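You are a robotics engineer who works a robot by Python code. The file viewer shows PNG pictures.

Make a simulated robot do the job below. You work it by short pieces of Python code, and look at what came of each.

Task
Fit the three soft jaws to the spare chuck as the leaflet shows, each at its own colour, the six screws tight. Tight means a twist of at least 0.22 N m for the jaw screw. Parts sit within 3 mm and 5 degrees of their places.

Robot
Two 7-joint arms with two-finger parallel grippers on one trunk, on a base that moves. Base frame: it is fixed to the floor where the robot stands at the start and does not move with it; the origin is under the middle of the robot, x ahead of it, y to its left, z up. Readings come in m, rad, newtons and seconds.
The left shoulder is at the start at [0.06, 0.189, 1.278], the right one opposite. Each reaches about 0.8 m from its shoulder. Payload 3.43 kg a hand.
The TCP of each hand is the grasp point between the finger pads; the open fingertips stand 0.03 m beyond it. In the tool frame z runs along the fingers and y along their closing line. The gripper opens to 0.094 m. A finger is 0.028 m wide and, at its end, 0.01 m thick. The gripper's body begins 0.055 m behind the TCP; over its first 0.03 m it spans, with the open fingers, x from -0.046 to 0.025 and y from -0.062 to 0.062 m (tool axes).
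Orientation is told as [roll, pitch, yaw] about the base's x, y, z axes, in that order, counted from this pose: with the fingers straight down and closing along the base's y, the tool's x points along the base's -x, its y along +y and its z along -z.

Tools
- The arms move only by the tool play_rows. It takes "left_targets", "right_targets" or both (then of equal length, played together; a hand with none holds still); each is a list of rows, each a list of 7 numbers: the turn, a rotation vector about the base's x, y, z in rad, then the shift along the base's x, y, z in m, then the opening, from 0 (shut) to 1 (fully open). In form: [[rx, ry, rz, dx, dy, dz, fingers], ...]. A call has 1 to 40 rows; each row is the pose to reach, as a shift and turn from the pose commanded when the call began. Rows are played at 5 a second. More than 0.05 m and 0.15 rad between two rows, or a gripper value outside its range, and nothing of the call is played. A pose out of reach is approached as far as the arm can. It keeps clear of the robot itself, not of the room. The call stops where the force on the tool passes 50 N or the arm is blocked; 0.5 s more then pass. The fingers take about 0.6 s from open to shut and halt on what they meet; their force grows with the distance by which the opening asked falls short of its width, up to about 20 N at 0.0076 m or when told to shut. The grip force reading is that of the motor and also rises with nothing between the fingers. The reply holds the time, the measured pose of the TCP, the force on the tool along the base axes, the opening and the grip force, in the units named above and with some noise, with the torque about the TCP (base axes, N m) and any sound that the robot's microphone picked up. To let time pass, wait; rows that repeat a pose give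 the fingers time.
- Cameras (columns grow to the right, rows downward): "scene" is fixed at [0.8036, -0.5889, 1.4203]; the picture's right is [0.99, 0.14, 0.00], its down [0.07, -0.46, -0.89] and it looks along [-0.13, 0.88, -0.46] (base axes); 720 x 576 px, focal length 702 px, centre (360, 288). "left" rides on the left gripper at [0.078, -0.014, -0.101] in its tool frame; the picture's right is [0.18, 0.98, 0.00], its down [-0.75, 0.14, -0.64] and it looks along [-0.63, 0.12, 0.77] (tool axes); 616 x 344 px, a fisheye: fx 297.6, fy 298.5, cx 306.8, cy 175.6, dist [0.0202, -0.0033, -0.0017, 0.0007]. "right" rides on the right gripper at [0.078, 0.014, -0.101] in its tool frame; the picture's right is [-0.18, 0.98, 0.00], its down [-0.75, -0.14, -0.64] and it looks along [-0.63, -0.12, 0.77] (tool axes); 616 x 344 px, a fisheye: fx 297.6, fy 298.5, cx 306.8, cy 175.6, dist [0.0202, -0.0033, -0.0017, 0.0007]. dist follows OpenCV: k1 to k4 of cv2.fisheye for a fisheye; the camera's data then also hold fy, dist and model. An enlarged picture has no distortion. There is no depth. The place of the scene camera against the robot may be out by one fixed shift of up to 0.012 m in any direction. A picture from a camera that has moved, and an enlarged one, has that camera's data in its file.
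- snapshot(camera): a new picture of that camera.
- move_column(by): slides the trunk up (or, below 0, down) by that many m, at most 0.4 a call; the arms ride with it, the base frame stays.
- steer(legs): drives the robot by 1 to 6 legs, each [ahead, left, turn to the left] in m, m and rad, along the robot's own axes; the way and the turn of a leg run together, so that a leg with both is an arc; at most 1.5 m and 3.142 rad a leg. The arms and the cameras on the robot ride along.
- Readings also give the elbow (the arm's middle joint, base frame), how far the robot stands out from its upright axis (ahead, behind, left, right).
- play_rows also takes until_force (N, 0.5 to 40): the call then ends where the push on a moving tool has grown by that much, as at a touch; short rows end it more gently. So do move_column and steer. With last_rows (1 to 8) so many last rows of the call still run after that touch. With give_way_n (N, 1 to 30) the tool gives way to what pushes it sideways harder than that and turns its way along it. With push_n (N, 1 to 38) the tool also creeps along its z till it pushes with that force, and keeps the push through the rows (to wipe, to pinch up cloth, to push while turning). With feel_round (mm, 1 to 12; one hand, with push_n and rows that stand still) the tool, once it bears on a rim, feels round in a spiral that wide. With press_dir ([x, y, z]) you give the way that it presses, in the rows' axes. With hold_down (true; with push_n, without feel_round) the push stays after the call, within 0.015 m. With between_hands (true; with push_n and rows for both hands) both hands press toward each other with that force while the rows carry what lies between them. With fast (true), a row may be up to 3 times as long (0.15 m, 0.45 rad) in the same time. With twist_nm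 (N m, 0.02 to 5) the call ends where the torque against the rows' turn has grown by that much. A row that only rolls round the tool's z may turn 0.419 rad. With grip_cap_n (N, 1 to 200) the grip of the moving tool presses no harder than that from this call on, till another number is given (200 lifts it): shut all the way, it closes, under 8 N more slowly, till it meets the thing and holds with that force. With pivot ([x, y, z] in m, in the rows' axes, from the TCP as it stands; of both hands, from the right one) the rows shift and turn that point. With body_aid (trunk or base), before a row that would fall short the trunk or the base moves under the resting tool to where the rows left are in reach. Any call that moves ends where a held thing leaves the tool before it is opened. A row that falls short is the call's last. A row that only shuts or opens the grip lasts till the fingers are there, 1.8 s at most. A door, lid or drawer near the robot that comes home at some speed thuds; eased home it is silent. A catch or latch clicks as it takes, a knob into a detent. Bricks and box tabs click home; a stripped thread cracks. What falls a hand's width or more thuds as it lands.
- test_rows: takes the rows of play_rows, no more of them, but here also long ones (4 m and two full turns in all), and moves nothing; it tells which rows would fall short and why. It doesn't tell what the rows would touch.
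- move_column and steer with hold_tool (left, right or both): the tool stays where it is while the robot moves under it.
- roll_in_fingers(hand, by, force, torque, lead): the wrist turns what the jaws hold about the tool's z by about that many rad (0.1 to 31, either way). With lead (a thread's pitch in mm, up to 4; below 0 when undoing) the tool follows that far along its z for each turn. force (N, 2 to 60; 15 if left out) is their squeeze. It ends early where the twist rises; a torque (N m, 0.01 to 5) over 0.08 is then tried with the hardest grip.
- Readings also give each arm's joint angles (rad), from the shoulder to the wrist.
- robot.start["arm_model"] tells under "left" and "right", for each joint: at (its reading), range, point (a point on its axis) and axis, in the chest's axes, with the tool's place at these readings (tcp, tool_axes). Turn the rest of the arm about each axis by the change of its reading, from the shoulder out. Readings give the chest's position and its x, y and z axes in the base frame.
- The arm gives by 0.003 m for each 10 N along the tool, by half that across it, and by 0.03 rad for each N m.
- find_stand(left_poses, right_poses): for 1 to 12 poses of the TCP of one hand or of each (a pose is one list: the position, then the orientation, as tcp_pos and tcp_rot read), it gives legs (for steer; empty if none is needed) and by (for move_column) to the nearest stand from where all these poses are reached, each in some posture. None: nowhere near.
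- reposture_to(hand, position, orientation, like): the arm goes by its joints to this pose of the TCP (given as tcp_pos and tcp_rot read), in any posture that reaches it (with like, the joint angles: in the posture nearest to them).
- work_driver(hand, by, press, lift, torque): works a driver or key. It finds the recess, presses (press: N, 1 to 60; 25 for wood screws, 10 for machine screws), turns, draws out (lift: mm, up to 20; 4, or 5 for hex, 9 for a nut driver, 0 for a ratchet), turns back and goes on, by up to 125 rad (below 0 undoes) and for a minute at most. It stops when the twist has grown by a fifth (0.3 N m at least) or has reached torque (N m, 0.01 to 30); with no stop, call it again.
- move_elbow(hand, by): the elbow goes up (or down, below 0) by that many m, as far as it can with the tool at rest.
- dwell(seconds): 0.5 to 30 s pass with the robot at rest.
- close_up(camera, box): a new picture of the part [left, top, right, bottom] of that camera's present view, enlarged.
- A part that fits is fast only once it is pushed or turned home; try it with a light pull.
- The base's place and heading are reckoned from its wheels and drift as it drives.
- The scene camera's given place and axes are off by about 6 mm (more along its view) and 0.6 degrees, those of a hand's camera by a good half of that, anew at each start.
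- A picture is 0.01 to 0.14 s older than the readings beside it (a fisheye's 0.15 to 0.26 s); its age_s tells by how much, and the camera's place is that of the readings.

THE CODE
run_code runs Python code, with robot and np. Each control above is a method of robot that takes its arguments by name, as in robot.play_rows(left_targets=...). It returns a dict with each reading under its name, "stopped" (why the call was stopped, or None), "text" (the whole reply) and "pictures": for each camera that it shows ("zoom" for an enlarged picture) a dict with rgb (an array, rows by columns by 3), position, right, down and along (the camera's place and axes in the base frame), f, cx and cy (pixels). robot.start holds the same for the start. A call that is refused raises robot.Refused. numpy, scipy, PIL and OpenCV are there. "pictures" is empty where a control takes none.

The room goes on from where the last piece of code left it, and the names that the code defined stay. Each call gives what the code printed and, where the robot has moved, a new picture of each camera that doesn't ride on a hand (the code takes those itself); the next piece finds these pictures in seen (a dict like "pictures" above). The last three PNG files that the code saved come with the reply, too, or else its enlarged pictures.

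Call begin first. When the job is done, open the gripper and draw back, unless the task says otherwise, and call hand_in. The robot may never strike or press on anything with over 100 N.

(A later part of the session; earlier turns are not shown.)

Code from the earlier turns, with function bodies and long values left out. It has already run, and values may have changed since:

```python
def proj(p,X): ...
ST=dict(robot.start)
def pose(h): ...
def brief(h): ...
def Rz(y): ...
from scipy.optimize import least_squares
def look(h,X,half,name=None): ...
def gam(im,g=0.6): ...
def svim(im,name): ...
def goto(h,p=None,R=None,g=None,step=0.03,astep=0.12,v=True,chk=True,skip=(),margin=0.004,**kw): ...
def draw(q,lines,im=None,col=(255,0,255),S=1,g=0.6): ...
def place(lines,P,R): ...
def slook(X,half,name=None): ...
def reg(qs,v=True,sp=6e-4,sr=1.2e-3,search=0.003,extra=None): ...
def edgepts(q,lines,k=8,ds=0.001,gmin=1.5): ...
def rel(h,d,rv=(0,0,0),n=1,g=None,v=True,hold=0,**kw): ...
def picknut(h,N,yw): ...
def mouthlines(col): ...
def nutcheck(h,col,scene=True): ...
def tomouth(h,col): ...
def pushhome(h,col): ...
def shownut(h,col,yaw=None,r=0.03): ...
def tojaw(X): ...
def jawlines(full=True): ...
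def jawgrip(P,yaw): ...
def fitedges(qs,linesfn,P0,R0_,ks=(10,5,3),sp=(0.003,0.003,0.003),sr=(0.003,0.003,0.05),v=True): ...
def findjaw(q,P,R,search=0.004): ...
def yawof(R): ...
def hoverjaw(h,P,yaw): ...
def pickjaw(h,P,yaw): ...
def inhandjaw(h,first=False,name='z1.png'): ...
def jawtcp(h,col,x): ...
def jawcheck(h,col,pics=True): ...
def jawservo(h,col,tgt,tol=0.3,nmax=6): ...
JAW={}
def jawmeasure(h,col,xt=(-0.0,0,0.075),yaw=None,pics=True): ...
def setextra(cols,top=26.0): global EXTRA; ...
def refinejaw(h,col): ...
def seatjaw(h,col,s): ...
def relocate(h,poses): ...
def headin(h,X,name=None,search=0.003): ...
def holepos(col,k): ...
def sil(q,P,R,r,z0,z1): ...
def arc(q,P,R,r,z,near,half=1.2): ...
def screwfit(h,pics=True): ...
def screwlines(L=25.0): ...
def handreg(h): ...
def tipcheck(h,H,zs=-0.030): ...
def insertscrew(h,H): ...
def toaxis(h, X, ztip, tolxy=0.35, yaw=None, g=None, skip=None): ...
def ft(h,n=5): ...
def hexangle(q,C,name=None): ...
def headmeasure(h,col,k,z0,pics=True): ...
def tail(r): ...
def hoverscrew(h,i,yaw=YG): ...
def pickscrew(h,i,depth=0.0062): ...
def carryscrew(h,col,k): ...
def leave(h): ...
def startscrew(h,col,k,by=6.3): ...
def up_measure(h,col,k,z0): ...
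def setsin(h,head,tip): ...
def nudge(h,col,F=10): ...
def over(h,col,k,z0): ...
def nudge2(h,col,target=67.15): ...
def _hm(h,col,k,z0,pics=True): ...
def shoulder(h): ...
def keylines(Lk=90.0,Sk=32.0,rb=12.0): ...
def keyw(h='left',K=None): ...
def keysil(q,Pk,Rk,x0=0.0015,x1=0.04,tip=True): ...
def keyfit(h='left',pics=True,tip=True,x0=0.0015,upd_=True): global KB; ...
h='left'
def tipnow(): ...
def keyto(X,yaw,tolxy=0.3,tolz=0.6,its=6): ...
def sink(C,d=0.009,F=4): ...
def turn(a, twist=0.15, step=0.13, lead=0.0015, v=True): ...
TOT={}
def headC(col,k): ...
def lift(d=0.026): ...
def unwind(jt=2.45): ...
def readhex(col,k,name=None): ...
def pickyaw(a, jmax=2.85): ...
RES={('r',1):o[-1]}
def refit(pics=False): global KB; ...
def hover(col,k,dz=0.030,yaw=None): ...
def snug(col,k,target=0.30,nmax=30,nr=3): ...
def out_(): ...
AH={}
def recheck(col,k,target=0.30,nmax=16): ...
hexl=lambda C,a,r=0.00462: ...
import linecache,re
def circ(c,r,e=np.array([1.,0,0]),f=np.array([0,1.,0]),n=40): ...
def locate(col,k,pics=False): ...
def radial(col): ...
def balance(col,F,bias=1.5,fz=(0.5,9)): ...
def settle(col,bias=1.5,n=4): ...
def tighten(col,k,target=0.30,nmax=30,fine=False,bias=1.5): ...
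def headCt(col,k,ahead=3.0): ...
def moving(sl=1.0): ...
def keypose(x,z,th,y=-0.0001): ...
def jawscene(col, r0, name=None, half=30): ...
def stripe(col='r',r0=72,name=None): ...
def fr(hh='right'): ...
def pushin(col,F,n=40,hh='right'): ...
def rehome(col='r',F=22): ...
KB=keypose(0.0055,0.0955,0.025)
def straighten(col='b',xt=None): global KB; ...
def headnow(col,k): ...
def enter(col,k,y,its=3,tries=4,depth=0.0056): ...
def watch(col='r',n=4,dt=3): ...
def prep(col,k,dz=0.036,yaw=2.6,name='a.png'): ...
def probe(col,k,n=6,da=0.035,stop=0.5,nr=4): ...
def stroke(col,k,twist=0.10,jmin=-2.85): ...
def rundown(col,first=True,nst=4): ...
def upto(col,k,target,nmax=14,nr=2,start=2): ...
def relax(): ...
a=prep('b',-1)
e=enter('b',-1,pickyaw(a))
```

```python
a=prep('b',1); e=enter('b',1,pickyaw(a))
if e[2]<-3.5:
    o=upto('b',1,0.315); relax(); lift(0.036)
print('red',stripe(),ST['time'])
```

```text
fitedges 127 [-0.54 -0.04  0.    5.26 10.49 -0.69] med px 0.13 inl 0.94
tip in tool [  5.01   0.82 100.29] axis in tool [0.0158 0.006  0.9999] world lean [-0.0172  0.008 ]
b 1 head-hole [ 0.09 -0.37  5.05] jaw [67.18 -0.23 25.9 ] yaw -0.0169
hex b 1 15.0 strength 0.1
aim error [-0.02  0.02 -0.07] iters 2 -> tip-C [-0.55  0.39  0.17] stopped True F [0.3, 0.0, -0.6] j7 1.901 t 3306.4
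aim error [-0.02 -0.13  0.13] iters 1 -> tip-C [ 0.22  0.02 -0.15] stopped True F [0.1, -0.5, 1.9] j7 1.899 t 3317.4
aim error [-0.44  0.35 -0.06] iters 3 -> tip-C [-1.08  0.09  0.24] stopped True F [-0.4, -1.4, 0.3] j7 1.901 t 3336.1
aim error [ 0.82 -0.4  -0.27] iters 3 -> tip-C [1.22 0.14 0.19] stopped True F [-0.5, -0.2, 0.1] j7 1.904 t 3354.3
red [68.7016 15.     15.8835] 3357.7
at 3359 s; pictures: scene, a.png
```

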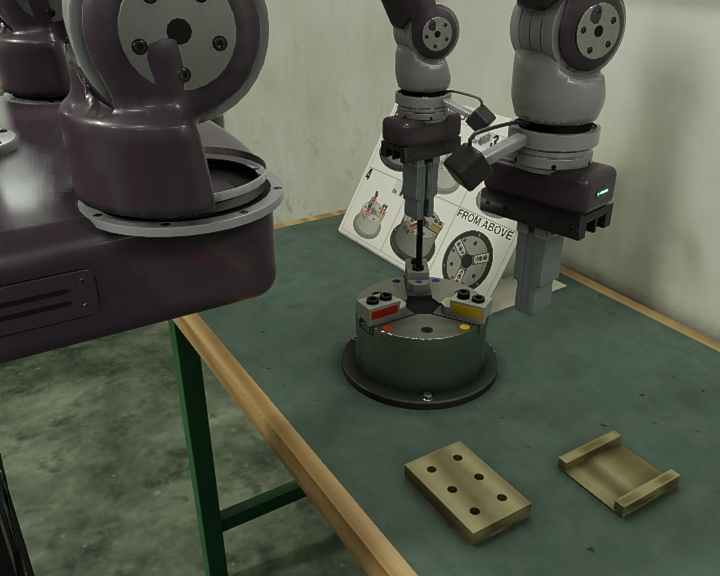

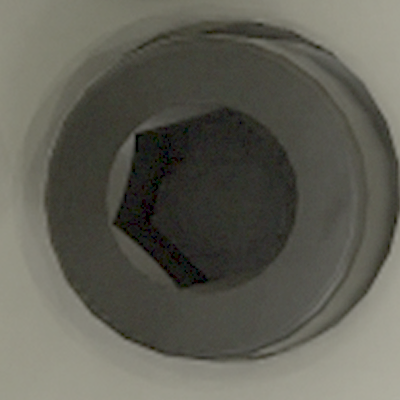

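```python
C=headC('b',1); P,R=pose(h)
qa=look(h,P+R@[0,0,0.06],172); ql=look(h,C,26); qa,ql=reg([qa,ql]); qs=slook(C+[0,0,0.003],14)
Pk,Rk=qa['tP']+qa['tR']@KB[0],qa['tR']@KB[1]
svim(draw(ql,place(keylines()[2:3],Pk,Rk)+[circ(C,0.0077)],g=0.45,S=1.2),'a.png')
rel(h,[0,0,0.034],n=3,v=False,hold=2); brief(h)
keyfit(); locate('b',1); readhex('b',1)
```

```text
reg [5, 0] [ 0.05  0.31 -0.15  0.09 -0.08 -0.64] res 0.21
left t 3367.0 p [0.7414 0.2912 1.1391] rpy [ 0.002 -0.002  2.358] F [0.1, -0.3, -0.2] T [0.02, -0.02, 0.0] w 0.0079 gf 19.8 stop: None
fitedges 134 [ 0.27  0.12  0.16  5.7  -1.68  0.9 ] med px 0.29 inl 0.95
tip in tool [  5.11   0.55 100.13] axis in tool [0.013  0.0008 0.9999] world lean [-0.0059  0.0093]
b 1 head-hole [ 0.22 -0.5   5.07] jaw [67.17 -0.31 25.91] yaw -0.0136
hex b 1 16.1 strength 0.12
at 3378 s; pictures: scene, a.png, b.png, c.png
```

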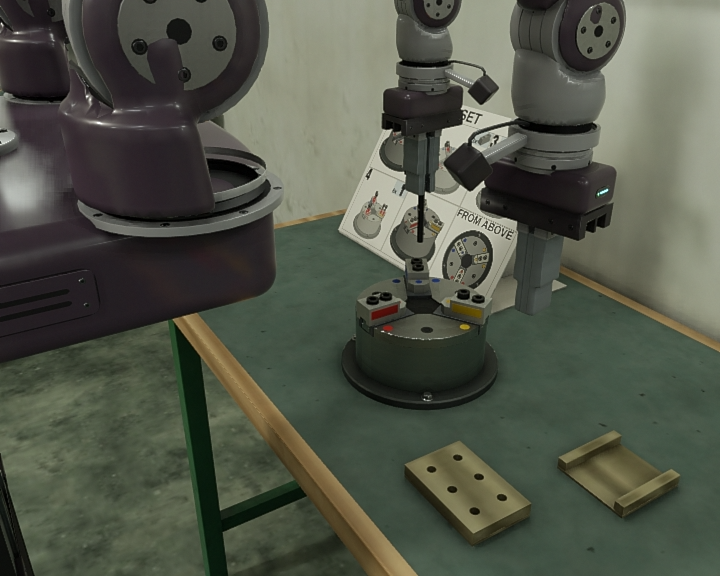

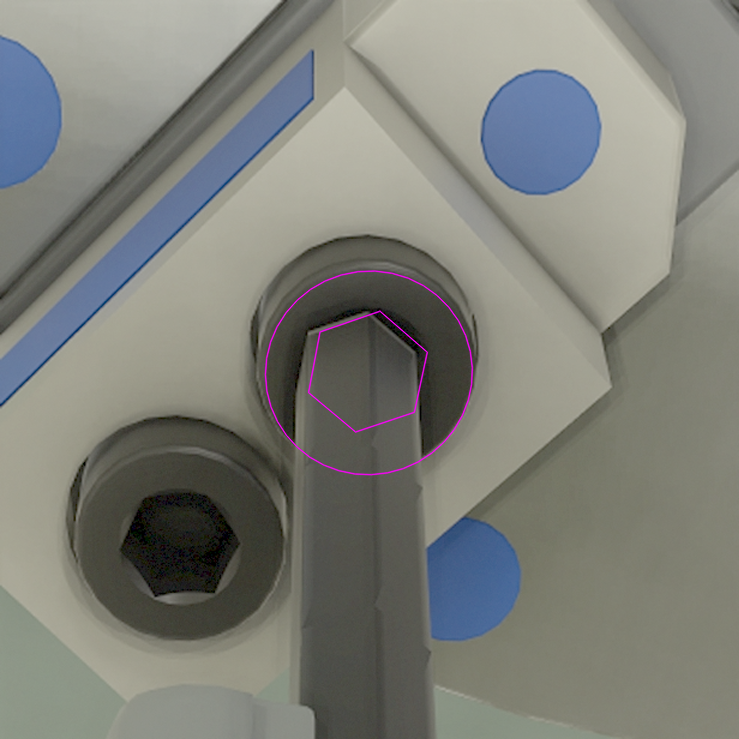

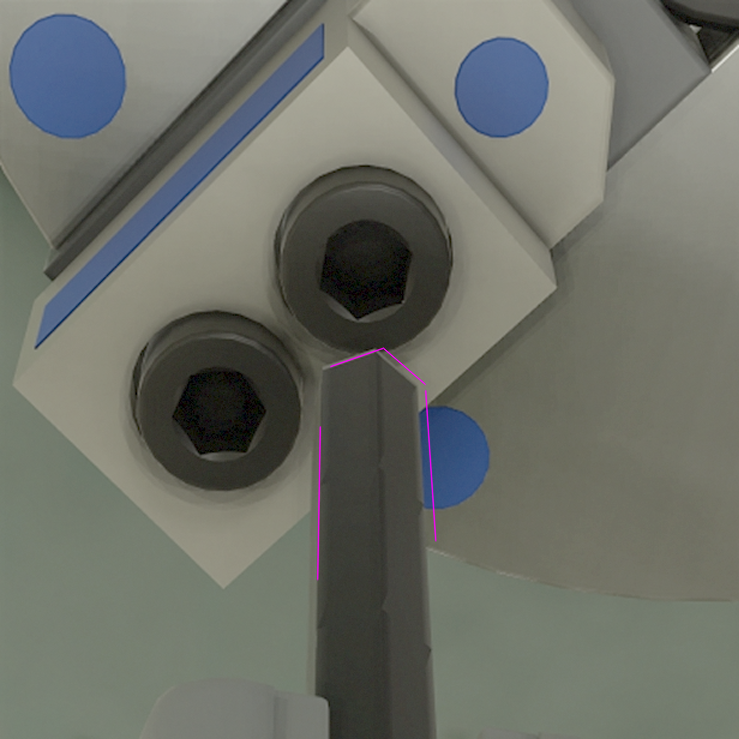

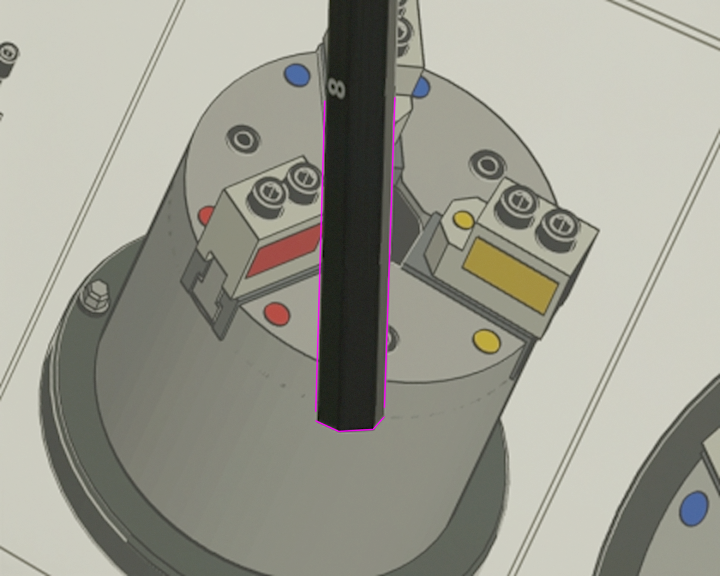

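```python
def keyfit(pics=False):
    global KB
    P,R=pose(h); Pk,Rk=keyw(h)
    qa=look(h,P+R@[0,0,0.06],172); ql=look(h,Pk,40); qs=slook(Pk+[0,0,0.02],28)
    qa,ql=reg([qa,ql],v=False); P,R=qa['tP'],qa['tR']; Q=[ql,qs]
    x0=np.array([KB[0][0],KB[0][2],float(-KB[1][0,0])]); x=x0.copy()
    def mk(x):
        K=keypose(x[0],x[1],x[2],-0.00015); return P+R@K[0],R@K[1]
    for k in (14,6,3):
        Pk,Rk=mk(x); L=[keysil(ql,Pk,Rk)[2:],keysil(qs,Pk,Rk,0.0015,0.045)]; EE=[]
        for q,l in zip(Q,L):
            E=edgepts(q,place(l,Pk,Rk),k,ds=0.0005 if q is ql else 0.001)
            if E: EE.append((q,(np.array([a[0] for a in E])-Pk)@Rk,np.array([a[1] for a in E]),np.array([a[2] for a in E])))
        def rr(x):
            Pk,Rk=mk(x); return np.concatenate([((proj(q,X@Rk.T+Pk)-U)*N).sum(1) for q,X,U,N in EE])
        def f(x):
            r=rr(x); return np.r_[(x-x0)/[0.001,0.001,0.012],(x[0]-x0[0]-0.082*(x[2]-x0[2]))/0.0003,np.sign(r)*np.sqrt(np.log1p((r/(k/5))**2))*0.8]
        x=least_squares(f,x,x_scale=0.001).x
    KB=keypose(x[0],x[1],x[2],-0.00015); Pk,Rk=mk(x); r=rr(x)
    print('key x %.2f z %.2f lean %.4f  n %d inl %.2f'%(x[0]*1000,x[1]*1000,x[2],len(r),np.mean(np.abs(r)<1.5)))
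    if pics:
        svim(draw(ql,place(keysil(ql,Pk,Rk),Pk,Rk),S=1.2,g=0.5),'b.png'); svim(draw(qs,place(L[1],Pk,Rk)),'c.png')
    return Pk,Rk,ql
def refit(pics=False): keyfit(pics)
refit(True); a=readhex('b',1); e=enter('b',1,pickyaw(a),tries=3)
if e[2]<-3.5:
    o=upto('b',1,0.315); relax(); lift(0.036)
print('red',stripe(),ST['time'])
```

```text
key x 4.59 z 100.55 lean 0.0109  n 116 inl 0.99
hex b 1 16.1 strength 0.13
aim error [-0.1   0.34 -0.64] iters 2 -> tip-C [ 0.41 -0.41 -5.17] stopped False F [0.0, 1.1, 0.3] j7 1.927 t 3400.5
  +3.8 j7 1.86 Tz first 0.03 mean 0.010  F [-0.1 -0.1  0.7] w 0.0079 []
  +6.6 j7 1.80 Tz first 0.23 mean 0.145  F [-1.2 -1.2  2.4] w 0.0078 []
  +12.1 j7 1.71 Tz first 0.33 mean 0.255  F [ 0.6 -0.4  1.9] w 0.0080 []
  +20.5 j7 1.56 Tz first 0.36 mean 0.275  F [ 2.  -0.8  2.7] w 0.0077 []
  +23.4 j7 1.51 Tz first 0.33 mean 0.260  F [-1.1  0.1  3. ] w 0.0077 []
  +30.9 j7 1.38 Tz first 0.35 mean 0.332  F [ 1.2 -1.7 -0.2] w 0.0082 []
relaxed: F [-0.45  0.45  0.05] T [-0.03  0.05  0.  ] w 0.0077
red [68.796  15.     15.9132] 3432.8
at 3434 s; pictures: scene, b.png, c.png
```

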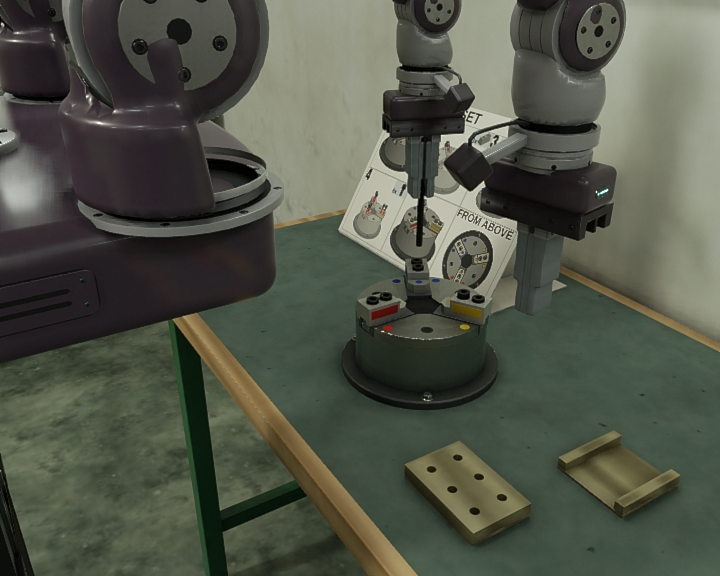

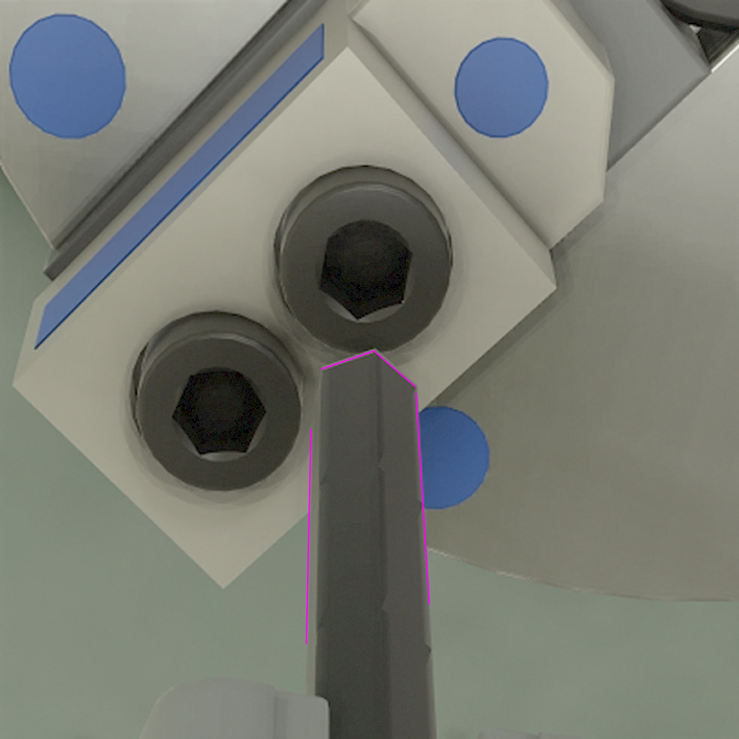

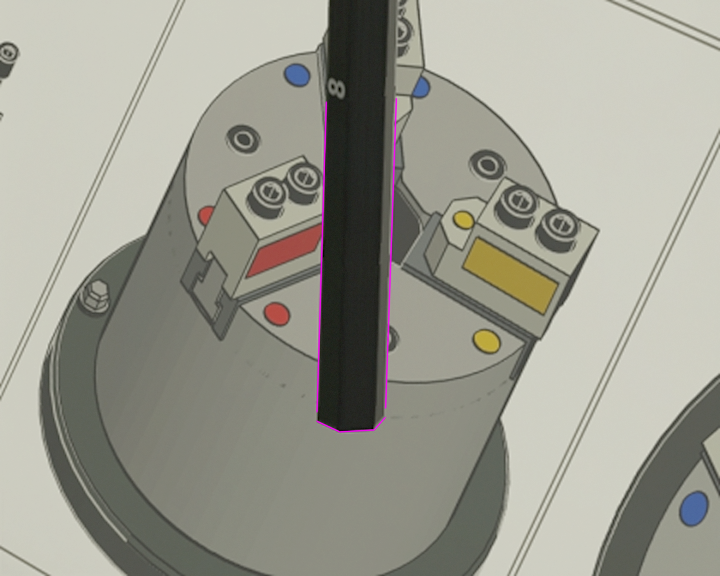

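```python
a=prep('b',-1); e=enter('b',-1,pickyaw(a),tries=3)
if e[2]<-3.5:
    o=upto('b',-1,0.285); relax(); lift(0.036)
    refit(); locate('b',1); AH[('b',-1)]=readhex('b',-1); AH[('b',1)]=readhex('b',1)
print('red',stripe(),ST['time'])
```

```text
key x 3.78 z 101.19 lean 0.0014  n 112 inl 0.90
b -1 head-hole [-0.06 -0.3   4.9 ] jaw [67.01 -0.34 25.92] yaw -0.0124
hex b -1 57.6 strength 0.13
aim error [-0.16  0.23  0.14] iters 2 -> tip-C [ 0.11 -0.   -5.54] stopped False F [-0.8, 0.1, 0.5] j7 2.602 t 3464.0
  +3.3 j7 2.54 Tz first 0.14 mean 0.085  F [-2.5 -0.6  9.2] w 0.0075 []
  +5.1 j7 2.50 Tz first 0.26 mean 0.215  F [ 0.1 -0.2  9.3] w 0.0076 []
  +11.4 j7 2.39 Tz first 0.32 mean 0.255  F [0.8 0.8 4.7] w 0.0074 []
  +14.1 j7 2.34 Tz first 0.26 mean 0.245  F [0.2 0.2 8.5] w 0.0080 []
  +17.8 j7 2.27 Tz first 0.29 mean 0.275  F [ 0.2 -0.3  9.8] w 0.0079 []
  +21.8 j7 2.20 Tz first 0.33 mean 0.328  F [1.4 0.2 3.2] w 0.0082 []
relaxed: F [ 0.    0.95 -0.05] T [ 0.065 -0.01   0.02 ] w 0.0074
key x 4.43 z 100.43 lean -0.0015  n 111 inl 0.96
b 1 head-hole [ 0.16 -0.17  5.03] jaw [66.93 -0.33 25.89] yaw -0.0143
hex b -1 41.4 strength 0.13
hex b 1 51.8 strength 0.12
red [68.8791 15.     15.9565] 3498.6
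at 3513 s; pictures: scene, a.png
```

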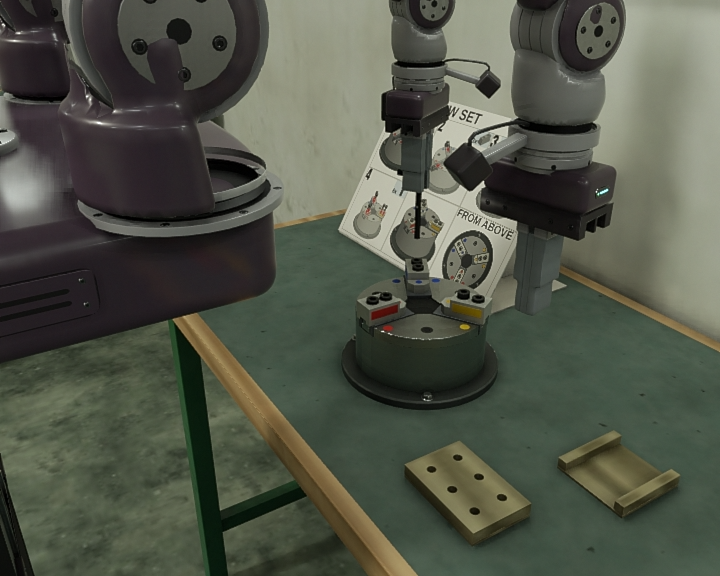

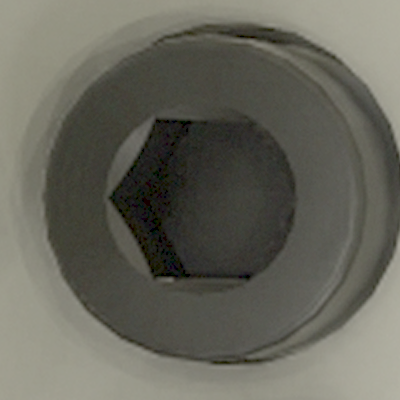

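```python
goto('right',np.array([0.91,-0.09,1.15]),Rz(0.6),step=0.04,v=False)
rel(h,[0,0,0.008],n=1,v=False); hover('y',1,0.04,yaw=2.6); print(ST['left_joint angles'],ST['chest position'])
print(rundown('y',nst=2))
print(stripe('y'))
```

```text
[-0.443, 0.59, 0.494, 1.408, 0.009, 0.649, 2.353] [0.4482, -0.0713, 1.3713]
key x 4.41 z 100.36 lean -0.0056  n 112 inl 0.98
y 1 head-hole [0.15 0.08 8.23] jaw [67.55  0.05 25.91] yaw -0.0046
hex y 1 35.7 strength 0.15
aim error [-0.23  0.38 -0.02] iters 3 -> tip-C [-0.16 -0.25 -5.31] stopped False F [1.2, -1.0, 0.0] j7 2.471 t 3555.1
turned 79.9 deg stop None F [-0.6, 0.6, 0.6] T [0.02, 0.03, -0.01] w 0.0074 j7 1.077
turned 79.5 deg stop None F [-1.0, -0.6, 0.1] T [0.01, 0.08, -0.02] w 0.0074 j7 -0.311
turned 79.4 deg stop None F [1.3, 0.7, 0.1] T [0.05, 0.0, -0.02] w 0.0074 j7 -1.693
turned 67.6 deg stop None F [-1.1, -1.1, -0.4] T [-0.11, 0.12, 0.01] w 0.0074 j7 -2.871
end total 306 red 68.95 t 3570.6
key x 5.35 z 100.60 lean 0.0008  n 112 inl 1.00
hex y 1 33.0 strength 0.12
aim error [-0.85  0.06 -0.24] iters 3 -> tip-C [ 0.31 -0.57 -0.6 ] stopped True F [-1.3, 1.2, -0.1] j7 2.44 t 3606.5
aim error [ 0.07 -0.35 -0.91] iters 1 -> tip-C [ 0.06  0.2  -5.17] stopped False F [1.2, -1.2, -0.7] j7 2.428 t 3619.5
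turned 80.0 deg stop None F [-1.2, 0.2, 0.5] T [0.05, 0.01, 0.01] w 0.0074 j7 1.031
turned 78.3 deg stop None F [-1.5, -0.5, 0.9] T [-0.02, 0.02, -0.01] w 0.0074 j7 -0.342
turned 78.5 deg stop None F [-0.8, 0.6, -0.3] T [0.07, 0.02, 0.0] w 0.0074 j7 -1.721
turned 66.1 deg stop None F [1.4, 1.6, -0.2] T [0.01, -0.16, 0.03] w 0.0074 j7 -2.873
end total 609 red 68.98 t 3635.5
more
[ 68.7247 -15.      15.8822]
at 3640 s; pictures: scene, a.png
```

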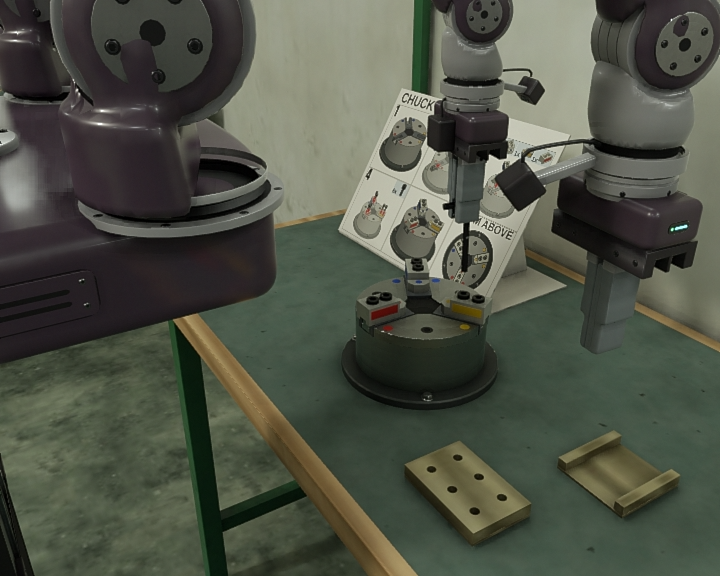

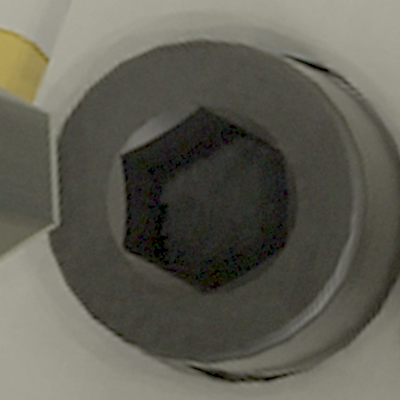

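```python
s=rundown('y',first=False,nst=1); print(s)
if s=='twist':
    o=upto('y',1,0.30,start=0); relax(); lift(0.036)
print(stripe('y'),stripe('r'),ST['time'])
```

```text
key x 6.19 z 100.79 lean 0.0104  n 112 inl 0.94
hex y 1 33.3 strength 0.11
aim error [-0.27  0.02  0.52] iters 2 -> tip-C [-0.01 -0.15 -6.44] stopped False F [-0.2, 0.9, -0.3] j7 2.447 t 3672.4
turned 81.0 deg stop None F [-0.5, -0.4, 0.6] T [-0.02, -0.06, 0.0] w 0.0074 j7 1.033
turned 78.9 deg stop None F [0.4, 0.5, 0.2] T [-0.01, 0.01, 0.09] w 0.0074 j7 -0.344
turned 58.5 deg stop stopped in row 8 (left hand): the torque grew by the amount asked; the commanded pose is now the measured one F [-1.4, 0.4, -0.9] T [0.06, 0.04, 0.03] w 0.0078 j7 -1.365
twist total 828 red 69.01 t 3683.2
twist
  +14.3 j7 -1.61 Tz first 0.19 mean 0.140  F [-0.4  0.9  0. ] w 0.0078 []
  +29.0 j7 -1.87 Tz first 0.25 mean 0.170  F [-0.7  0.7 -0.1] w 0.0078 []
  +44.0 j7 -2.13 Tz first 0.27 mean 0.250  F [1.6 1.6 0.6] w 0.0078 []
  +50.6 j7 -2.25 Tz first 0.32 mean 0.265  F [ 1.6  1.7 -0.5] w 0.0079 []
  +53.4 j7 -2.30 Tz first 0.31 mean 0.240  F [0.6 1.9 0.2] w 0.0079 []
  +62.1 j7 -2.45 Tz first 0.30 mean 0.255  F [ 0.4 -0.6  3.2] w 0.0078 []
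  +67.3 j7 -2.54 Tz first 0.29 mean 0.250  F [1.  1.8 0.8] w 0.0078 []
  +73.6 j7 -2.66 Tz first 0.34 mean 0.210  F [ 1.5  1.6 -3. ] w 0.0078 []
  +85.3 j7 -2.87 Tz first 0.34 mean 0.260  F [-1.1 -0.5  7.1] w 0.0080 []
relaxed: F [0.35 0.2  1.15] T [ 0.055 -0.075  0.03 ] w 0.0078
[ 68.524  -15.      15.7887] [69.0295 15.     16.0222] 3720.4
at 3722 s; pictures: scene, a.png
```

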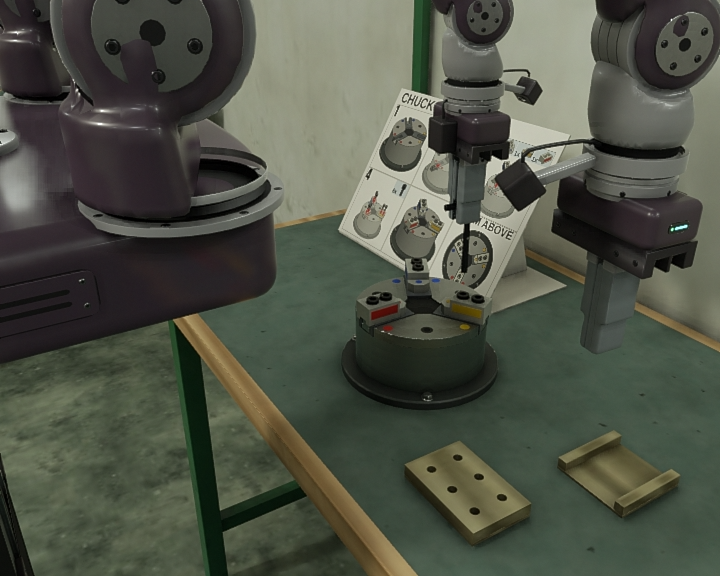

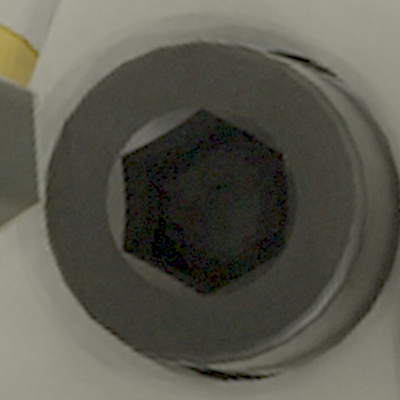

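```python
print([k for k in ST.keys() if k not in ('pictures','text')])
a=prep('y',-1); e=enter('y',-1,pickyaw(a),tries=3)
if e[2]<-3.5:
    o=upto('y',-1,0.245,start=0); relax(); lift(0.036)
print(stripe('y'),stripe('r'),ST['time'])
```

```text
['stopped', 'time', 'left_tcp_pos', 'left_tcp_rot', 'left_wrist_force', 'left_wrist_torque', 'left_gripper_width', 'left_grip_force', 'left_joint angles', 'left_elbow', 'right_tcp_pos', 'right_tcp_rot', 'right_wrist_force', 'right_wrist_torque', 'right_gripper_width', 'right_grip_force', 'right_joint angles', 'right_elbow', 'trunk travel left (down, up)', 'robot x, y, heading', 'stands out', 'chest position', 'chest axes', 'arm_model', "right joints allow a turn about the tool's z of", 'left_mean force', 'right_mean force', "left joints allow a turn about the tool's z of", 'right hand out of reach, approached as far as the arm can', 'left hand out of reach, approached as far as the arm can', 'stopped in row 8 (right hand)', 'stopped in row 20 (right hand)', 'stopped in row 20 (left hand)', 'stopped in row 8 (left hand)', 'stopped in row 5 (right hand)', 'fingers rolled', 'strokes', 'stopped in row 4 (right hand)', 'stopped in row 2 (right hand)', 'stopped in row 14 (right hand)', 'stopped in row 12 (right hand)', 'stopped in row 5 (left hand)', 'stopped in row 6 (left hand)', 'stopped in row 4 (left hand)', 'stopped in row 10 (left hand)', 'the left tool went since the first touch', 'stopped in row 6 (right hand)', 'stopped in row 11 (left hand)', 'stopped in row 7 (left hand)']
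key x 5.45 z 101.05 lean -0.0030  n 111 inl 0.79
y -1 head-hole [-0.65  0.27  5.06] jaw [67.71 -0.21 25.89] yaw -0.0116
hex y -1 53.0 strength 0.19
aim error [0.07 0.07 0.72] iters 3 -> tip-C [ 0.46  0.23 -5.38] stopped False F [-0.4, 0.1, 0.0] j7 2.813 t 3762.9
  +14.0 j7 2.56 Tz first 0.10 mean -0.015  F [0.6 0.6 2. ] w 0.0078 []
  +28.9 j7 2.30 Tz first 0.13 mean 0.105  F [0.2 1.  1.5] w 0.0076 []
  +43.4 j7 2.04 Tz first 0.22 mean 0.110  F [-0.6  1.   6.2] w 0.0076 []
  +58.7 j7 1.77 Tz first 0.26 mean 0.250  F [ 1.8 -0.3 -0.2] w 0.0077 []
relaxed: F [-0.35  0.55  0.05] T [0.    0.05  0.005] w 0.0075
[ 68.4642 -15.      15.6957] [69.0378 15.     16.0352] 3788.9
at 3790 s; pictures: scene, a.png
```

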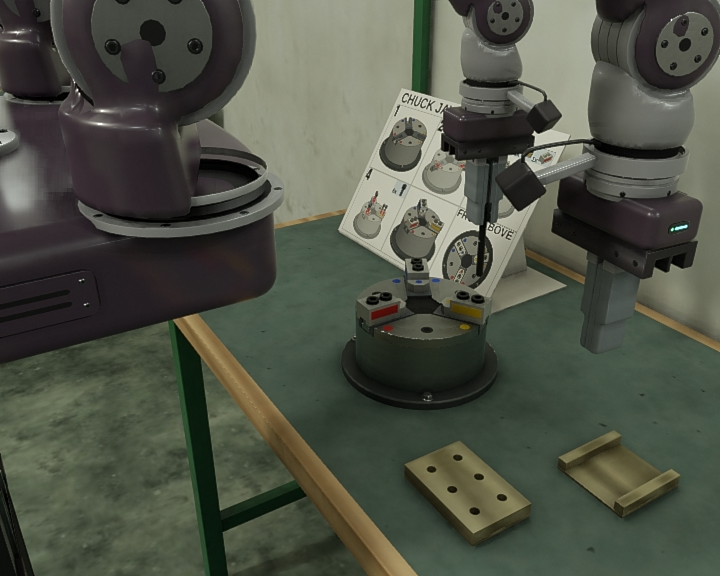

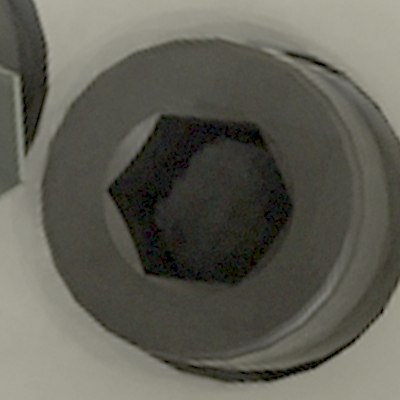

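```python
def upto(col,k,target,nmax=12,nr=2,start=2,maxdeg=60):
    t0=TOT.get((col,k),0); TOT[(col,k)]=t0; out=[]; t=0
    for i in range(nmax):
        da=0.06 if (i<start or target-t<0.04) else float(np.clip((target-t)/0.27*0.6,0.06,0.14))
        if i==start and start: da=min(da,0.08)
        TOT[(col,k)]+=turn(da,None,step=0.07,lead=0,v=False); t1=ST['left_wrist_torque'][2]
        snd=[l for l in ST['text'].split('\n') if re.search('sound|heard|crack|click|thud',l)]
        F,T=ft(h,nr); t=T[2]
        if t>=target-0.02: F2,T2=ft(h,3); t=(t*nr+T2[2]*3)/(nr+3)
        out.append((np.degrees(TOT[(col,k)]-t0),t1,t))
        print('  +%.1f j7 %.2f Tz first %.2f mean %.3f  F %s w %.4f'%(out[-1][0],ST['left_joint angles'][6],t1,t,np.round(F,1),ST['left_gripper_width']),snd)
        f3=np.mean([o[1] for o in out[-3:]]) if len(out)>=3 else 0
        if snd or t>=target-0.006 or f3>target+0.035 or out[-1][0]>maxdeg or ST['left_gripper_width']>0.0095 or np.hypot(*F[:2])>6 or F[2]>18 or ST['left_joint angles'][6]<-2.8: break
        balance(col,F,0.3,fz=(0.5,14))
    RES[(col,k)]=t; return out
a=prep('y',1); e=enter('y',1,pickyaw(a),tries=3)
if e[2]<-3.5:
    o=upto('y',1,0.305,maxdeg=35); relax(); lift(0.036)
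print(stripe('y'),stripe('r'),ST['time'])
```

```text
key x 5.98 z 100.80 lean 0.0051  n 116 inl 1.00
y 1 head-hole [-0.63  0.07  4.89] jaw [67.56 -0.33 25.93] yaw -0.0115
hex y 1 49.8 strength 0.15
aim error [ 0.17 -0.29  0.68] iters 1 -> tip-C [ 1.23 -1.12 -0.38] stopped True F [0.9, 0.5, 0.1] j7 2.726 t 3817.5
aim error [ 0.12 -0.29  0.8 ] iters 3 -> tip-C [-0.5  -0.12 -6.24] stopped False F [0.8, 0.7, -0.5] j7 2.723 t 3838.4
  +3.3 j7 2.67 Tz first 0.02 mean 0.010  F [-0.2 -0.3  0.4] w 0.0075 []
  +5.8 j7 2.62 Tz first 0.29 mean 0.245  F [-0.3 -0.8  0.2] w 0.0077 []
  +10.2 j7 2.54 Tz first 0.36 mean 0.344  F [ 0.6 -0.4  5.8] w 0.0080 []
relaxed: F [0.35 0.05 5.4 ] T [-0.03  -0.035  0.025] w 0.0076
[ 68.404  -15.      15.6624] [69.0383 15.     16.0396] 3857.5
at 3859 s; pictures: scene, a.png
```

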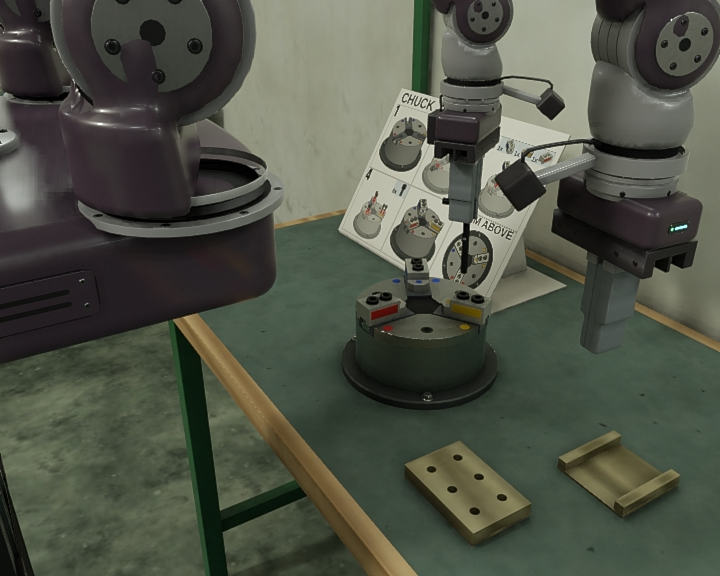

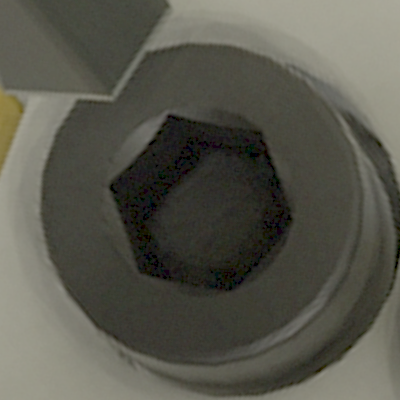

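```python
a=prep('y',-1); e=enter('y',-1,pickyaw(a),tries=3)
if e[2]<-3.5:
    o=upto('y',-1,0.285,maxdeg=35); relax(); lift(0.036)
    refit(); locate('y',1); AH[('y',-1)]=readhex('y',-1); AH[('y',1)]=readhex('y',1)
print(stripe('y'),stripe('r'),ST['time'])
```

```text
key x 6.15 z 100.95 lean 0.0077  n 112 inl 0.96
y -1 head-hole [-0.56  0.28  4.99] jaw [67.55 -0.19 25.85] yaw -0.0137
hex y -1 58.7 strength 0.18
aim error [ 0.15 -0.03 -0.12] iters 3 -> tip-C [ 0.95 -0.95 -0.28] stopped True F [-1.2, -0.2, 1.5] j7 1.852 t 3893.7
aim error [-0.42  0.17  0.55] iters 3 -> tip-C [ 0.01  0.67 -1.41] stopped True F [-0.3, -1.5, 1.2] j7 1.841 t 3914.3
  deeper [-0.05  0.58 -4.59]
  +2.8 j7 1.80 Tz first 0.08 mean 0.065  F [ 2.2 -0.2 -2.2] w 0.0081 []
  +5.4 j7 1.75 Tz first 0.25 mean 0.215  F [-2.6 -0.4 11.5] w 0.0082 []
  +10.7 j7 1.65 Tz first 0.30 mean 0.278  F [ 2.4 -0.6 -2.5] w 0.0077 []
  +14.2 j7 1.59 Tz first 0.33 mean 0.278  F [ 0.7 -1.4 -5.4] w 0.0079 []
  +16.6 j7 1.54 Tz first 0.33 mean 0.274  F [ 1.2 -1.2 -2.5] w 0.0080 []
relaxed: F [-0.6   1.05  2.1 ] T [0.005 0.04  0.02 ] w 0.0078
key x 6.11 z 99.48 lean 0.0074  n 112 inl 0.93
y 1 head-hole [-0.52  0.05  4.9 ] jaw [67.44 -0.38 25.93] yaw -0.0143
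hex y -1 47.2 strength 0.15
hex y 1 46.4 strength 0.12
[ 68.3238 -15.      15.6622] [69.0326 15.     16.0365] 3951.1
at 3966 s; pictures: scene, a.png
```

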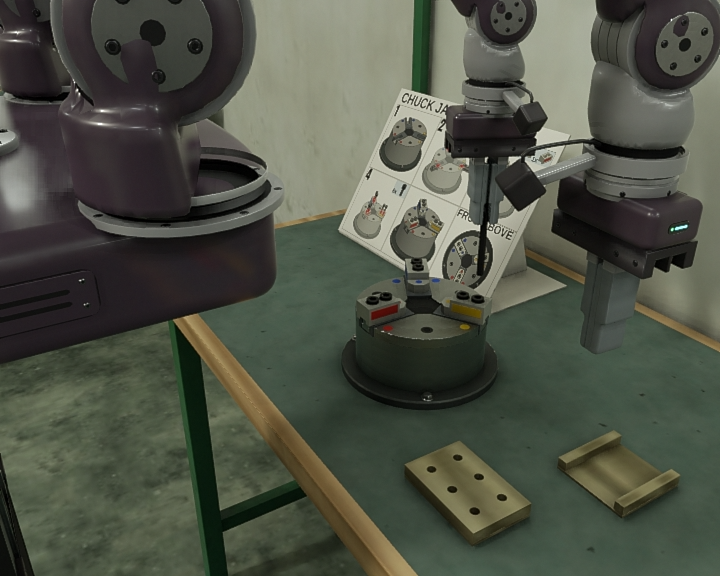

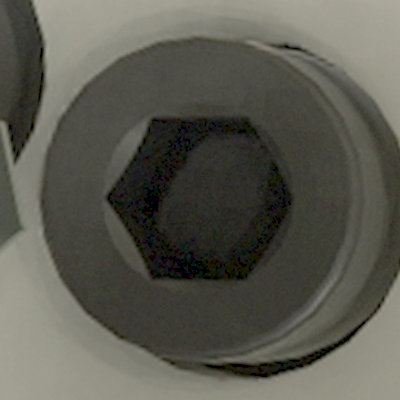

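```python
rel(h,[0,0,0.008],n=1,v=False); JAW['r']=(np.array([67.5,-0.1,25.9]),JAW['r'][1]); hover('r',-1,0.04,yaw=2.6)
locate('r',1); readhex('r',1)
a=prep('r',-1); e=enter('r',-1,pickyaw(a),tries=3)
if e[2]<-3.5:
    o=upto('r',-1,0.275,maxdeg=25); relax(); lift(0.036)
print(stripe('y'),stripe('r'),ST['time'])
```

```text
r 1 head-hole [0.41 0.51 4.82] jaw [67.45 -0.31 25.93] yaw -0.011
hex r 1 50.4 strength 0.1
key x 5.87 z 99.80 lean 0.0043  n 102 inl 0.87
r -1 head-hole [0.61 0.29 4.92] jaw [67.42 -0.41 25.88] yaw -0.0105
hex r -1 59.4 strength 0.1
aim error [-0.17  0.13  0.31] iters 3 -> tip-C [-0.24 -0.12 -0.18] stopped True F [0.2, 0.2, 0.3] j7 1.868 t 4012.1
aim error [-0.3   0.1   0.53] iters 1 -> tip-C [-0.14 -0.46 -0.31] stopped True F [-0.1, 0.4, -0.7] j7 1.869 t 4025.2
aim error [ 0.02 -0.1   0.05] iters 1 -> tip-C [ 0.33  0.24 -4.22] stopped False F [-1.3, 0.4, 0.1] j7 1.873 t 4038.9
  +2.6 j7 1.83 Tz first 0.15 mean 0.080  F [-2.   1.2 10. ] w 0.0078 []
  +4.5 j7 1.77 Tz first 0.28 mean 0.260  F [ 0.5 -0.   0.2] w 0.0077 []
  +8.6 j7 1.70 Tz first 0.31 mean 0.258  F [ 0.6 -0.9 -4.2] w 0.0079 []
  +11.3 j7 1.66 Tz first 0.30 mean 0.245  F [0.2 0.8 4.2] w 0.0078 []
  +15.9 j7 1.58 Tz first 0.27 mean 0.280  F [-1.   0.4  6.3] w 0.0078 []
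relaxed: F [-0.25 -0.3   0.55] T [-0.01  -0.03   0.025] w 0.0076
[ 68.563  -15.      15.7013] [68.8764 15.     15.9871] 4069.5
at 4071 s; pictures: scene, a.png
```

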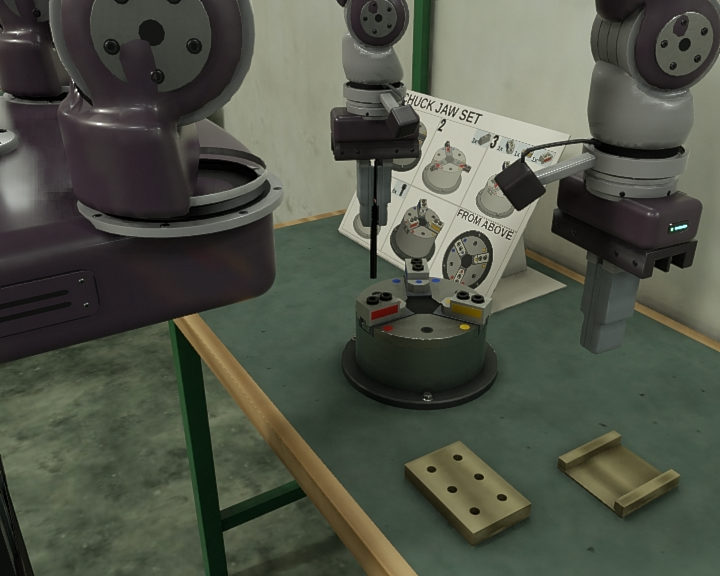

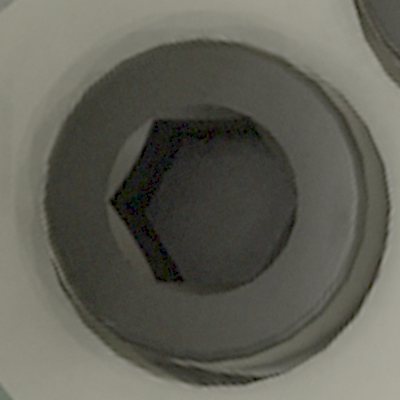

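```python
a=prep('r',1); e=enter('r',1,pickyaw(a),tries=4)
if e[2]<-3.5:
    o=upto('r',1,0.305,maxdeg=22); relax(); lift(0.036)
    refit(); locate('r',1); AH[('r',-1)]=readhex('r',-1); AH[('r',1)]=readhex('r',1)
print(stripe('y'),stripe('r'),ST['time'])
```

```text
key x 6.03 z 100.89 lean 0.0057  n 112 inl 0.99
r 1 head-hole [0.32 0.46 4.85] jaw [67.29 -0.25 25.9 ] yaw -0.0143
hex r 1 51.8 strength 0.12
aim error [-0.01 -0.25  0.93] iters 1 -> tip-C [ 0.11  0.33 -5.79] stopped False F [-0.7, -0.7, -0.2] j7 2.728 t 4098.9
  +2.6 j7 2.68 Tz first 0.09 mean 0.075  F [-1.   0.5  4.2] w 0.0077 []
  +6.0 j7 2.62 Tz first 0.26 mean 0.348  F [3.4 0.2 0.2] w 0.0081 []
relaxed: F [0.05 0.2  0.  ] T [0.02  0.06  0.035] w 0.0077
key x 6.41 z 97.63 lean 0.0110  n 112 inl 0.97
r 1 head-hole [0.31 0.52 4.86] jaw [67.34 -0.2  25.92] yaw -0.0137
hex r -1 48.8 strength 0.14
hex r 1 50.9 strength 0.1
[ 68.5805 -15.      15.7082] [68.9201 15.     15.9691] 4116.2
at 4132 s; pictures: scene, a.png
```

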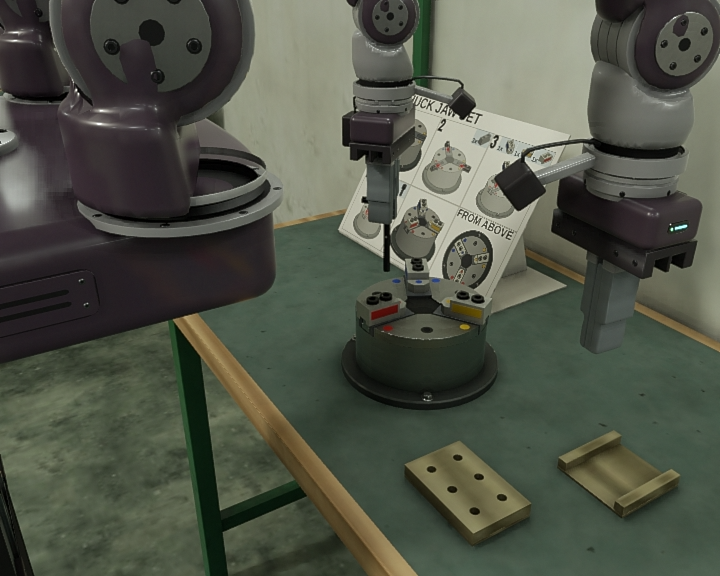

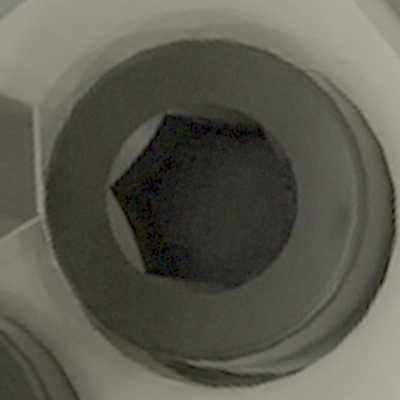

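```python
rel(h,[0,0,0.008],n=1,v=False); hover('b',1,0.04,yaw=2.9); refit(True)
locate('b',1); readhex('b',-1); a=readhex('b',1,'a.png')
e=enter('b',1,pickyaw(a),tries=4)
if e[2]<-3.5:
    o=upto('b',1,0.305,maxdeg=22); relax(); lift(0.036)
    refit(); locate('b',1); AH[('b',-1)]=readhex('b',-1); AH[('b',1)]=readhex('b',1)
print(stripe('y'),stripe('r'),ST['time'])
```

```text
key x 6.33 z 97.21 lean 0.0077  n 112 inl 1.00
b 1 head-hole [ 0.25 -0.44  5.  ] jaw [67.25 -0.2  25.9 ] yaw -0.0084
hex b -1 47.7 strength 0.09
hex b 1 0.4 strength 0.11
aim error [ 0.01 -0.24  0.69] iters 1 -> tip-C [ 0.04 -0.11 -5.95] stopped True F [-0.1, -0.7, -1.0] j7 2.7 t 4165.1
  +2.8 j7 2.65 Tz first 0.11 mean 0.075  F [-0.2  1.2  2.6] w 0.0077 []
  +6.2 j7 2.59 Tz first 0.28 mean 0.265  F [-1.2 -0.4  9. ] w 0.0078 []
  +9.0 j7 2.54 Tz first 0.31 mean 0.314  F [1.2 2.5 7.8] w 0.0078 []
relaxed: F [0.75 1.4  2.8 ] T [ 0.095 -0.09   0.02 ] w 0.0077
key x 6.88 z 97.30 lean 0.0142  n 116 inl 0.98
b 1 head-hole [ 0.25 -0.47  4.99] jaw [67.31 -0.26 25.87] yaw -0.011
hex b -1 48.8 strength 0.11
hex b 1 55.8 strength 0.13
[ 68.5992 -15.      15.7143] [68.9248 15.     15.9675] 4185.3
at 4201 s; pictures: scene, b.png, c.png, a.png
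```

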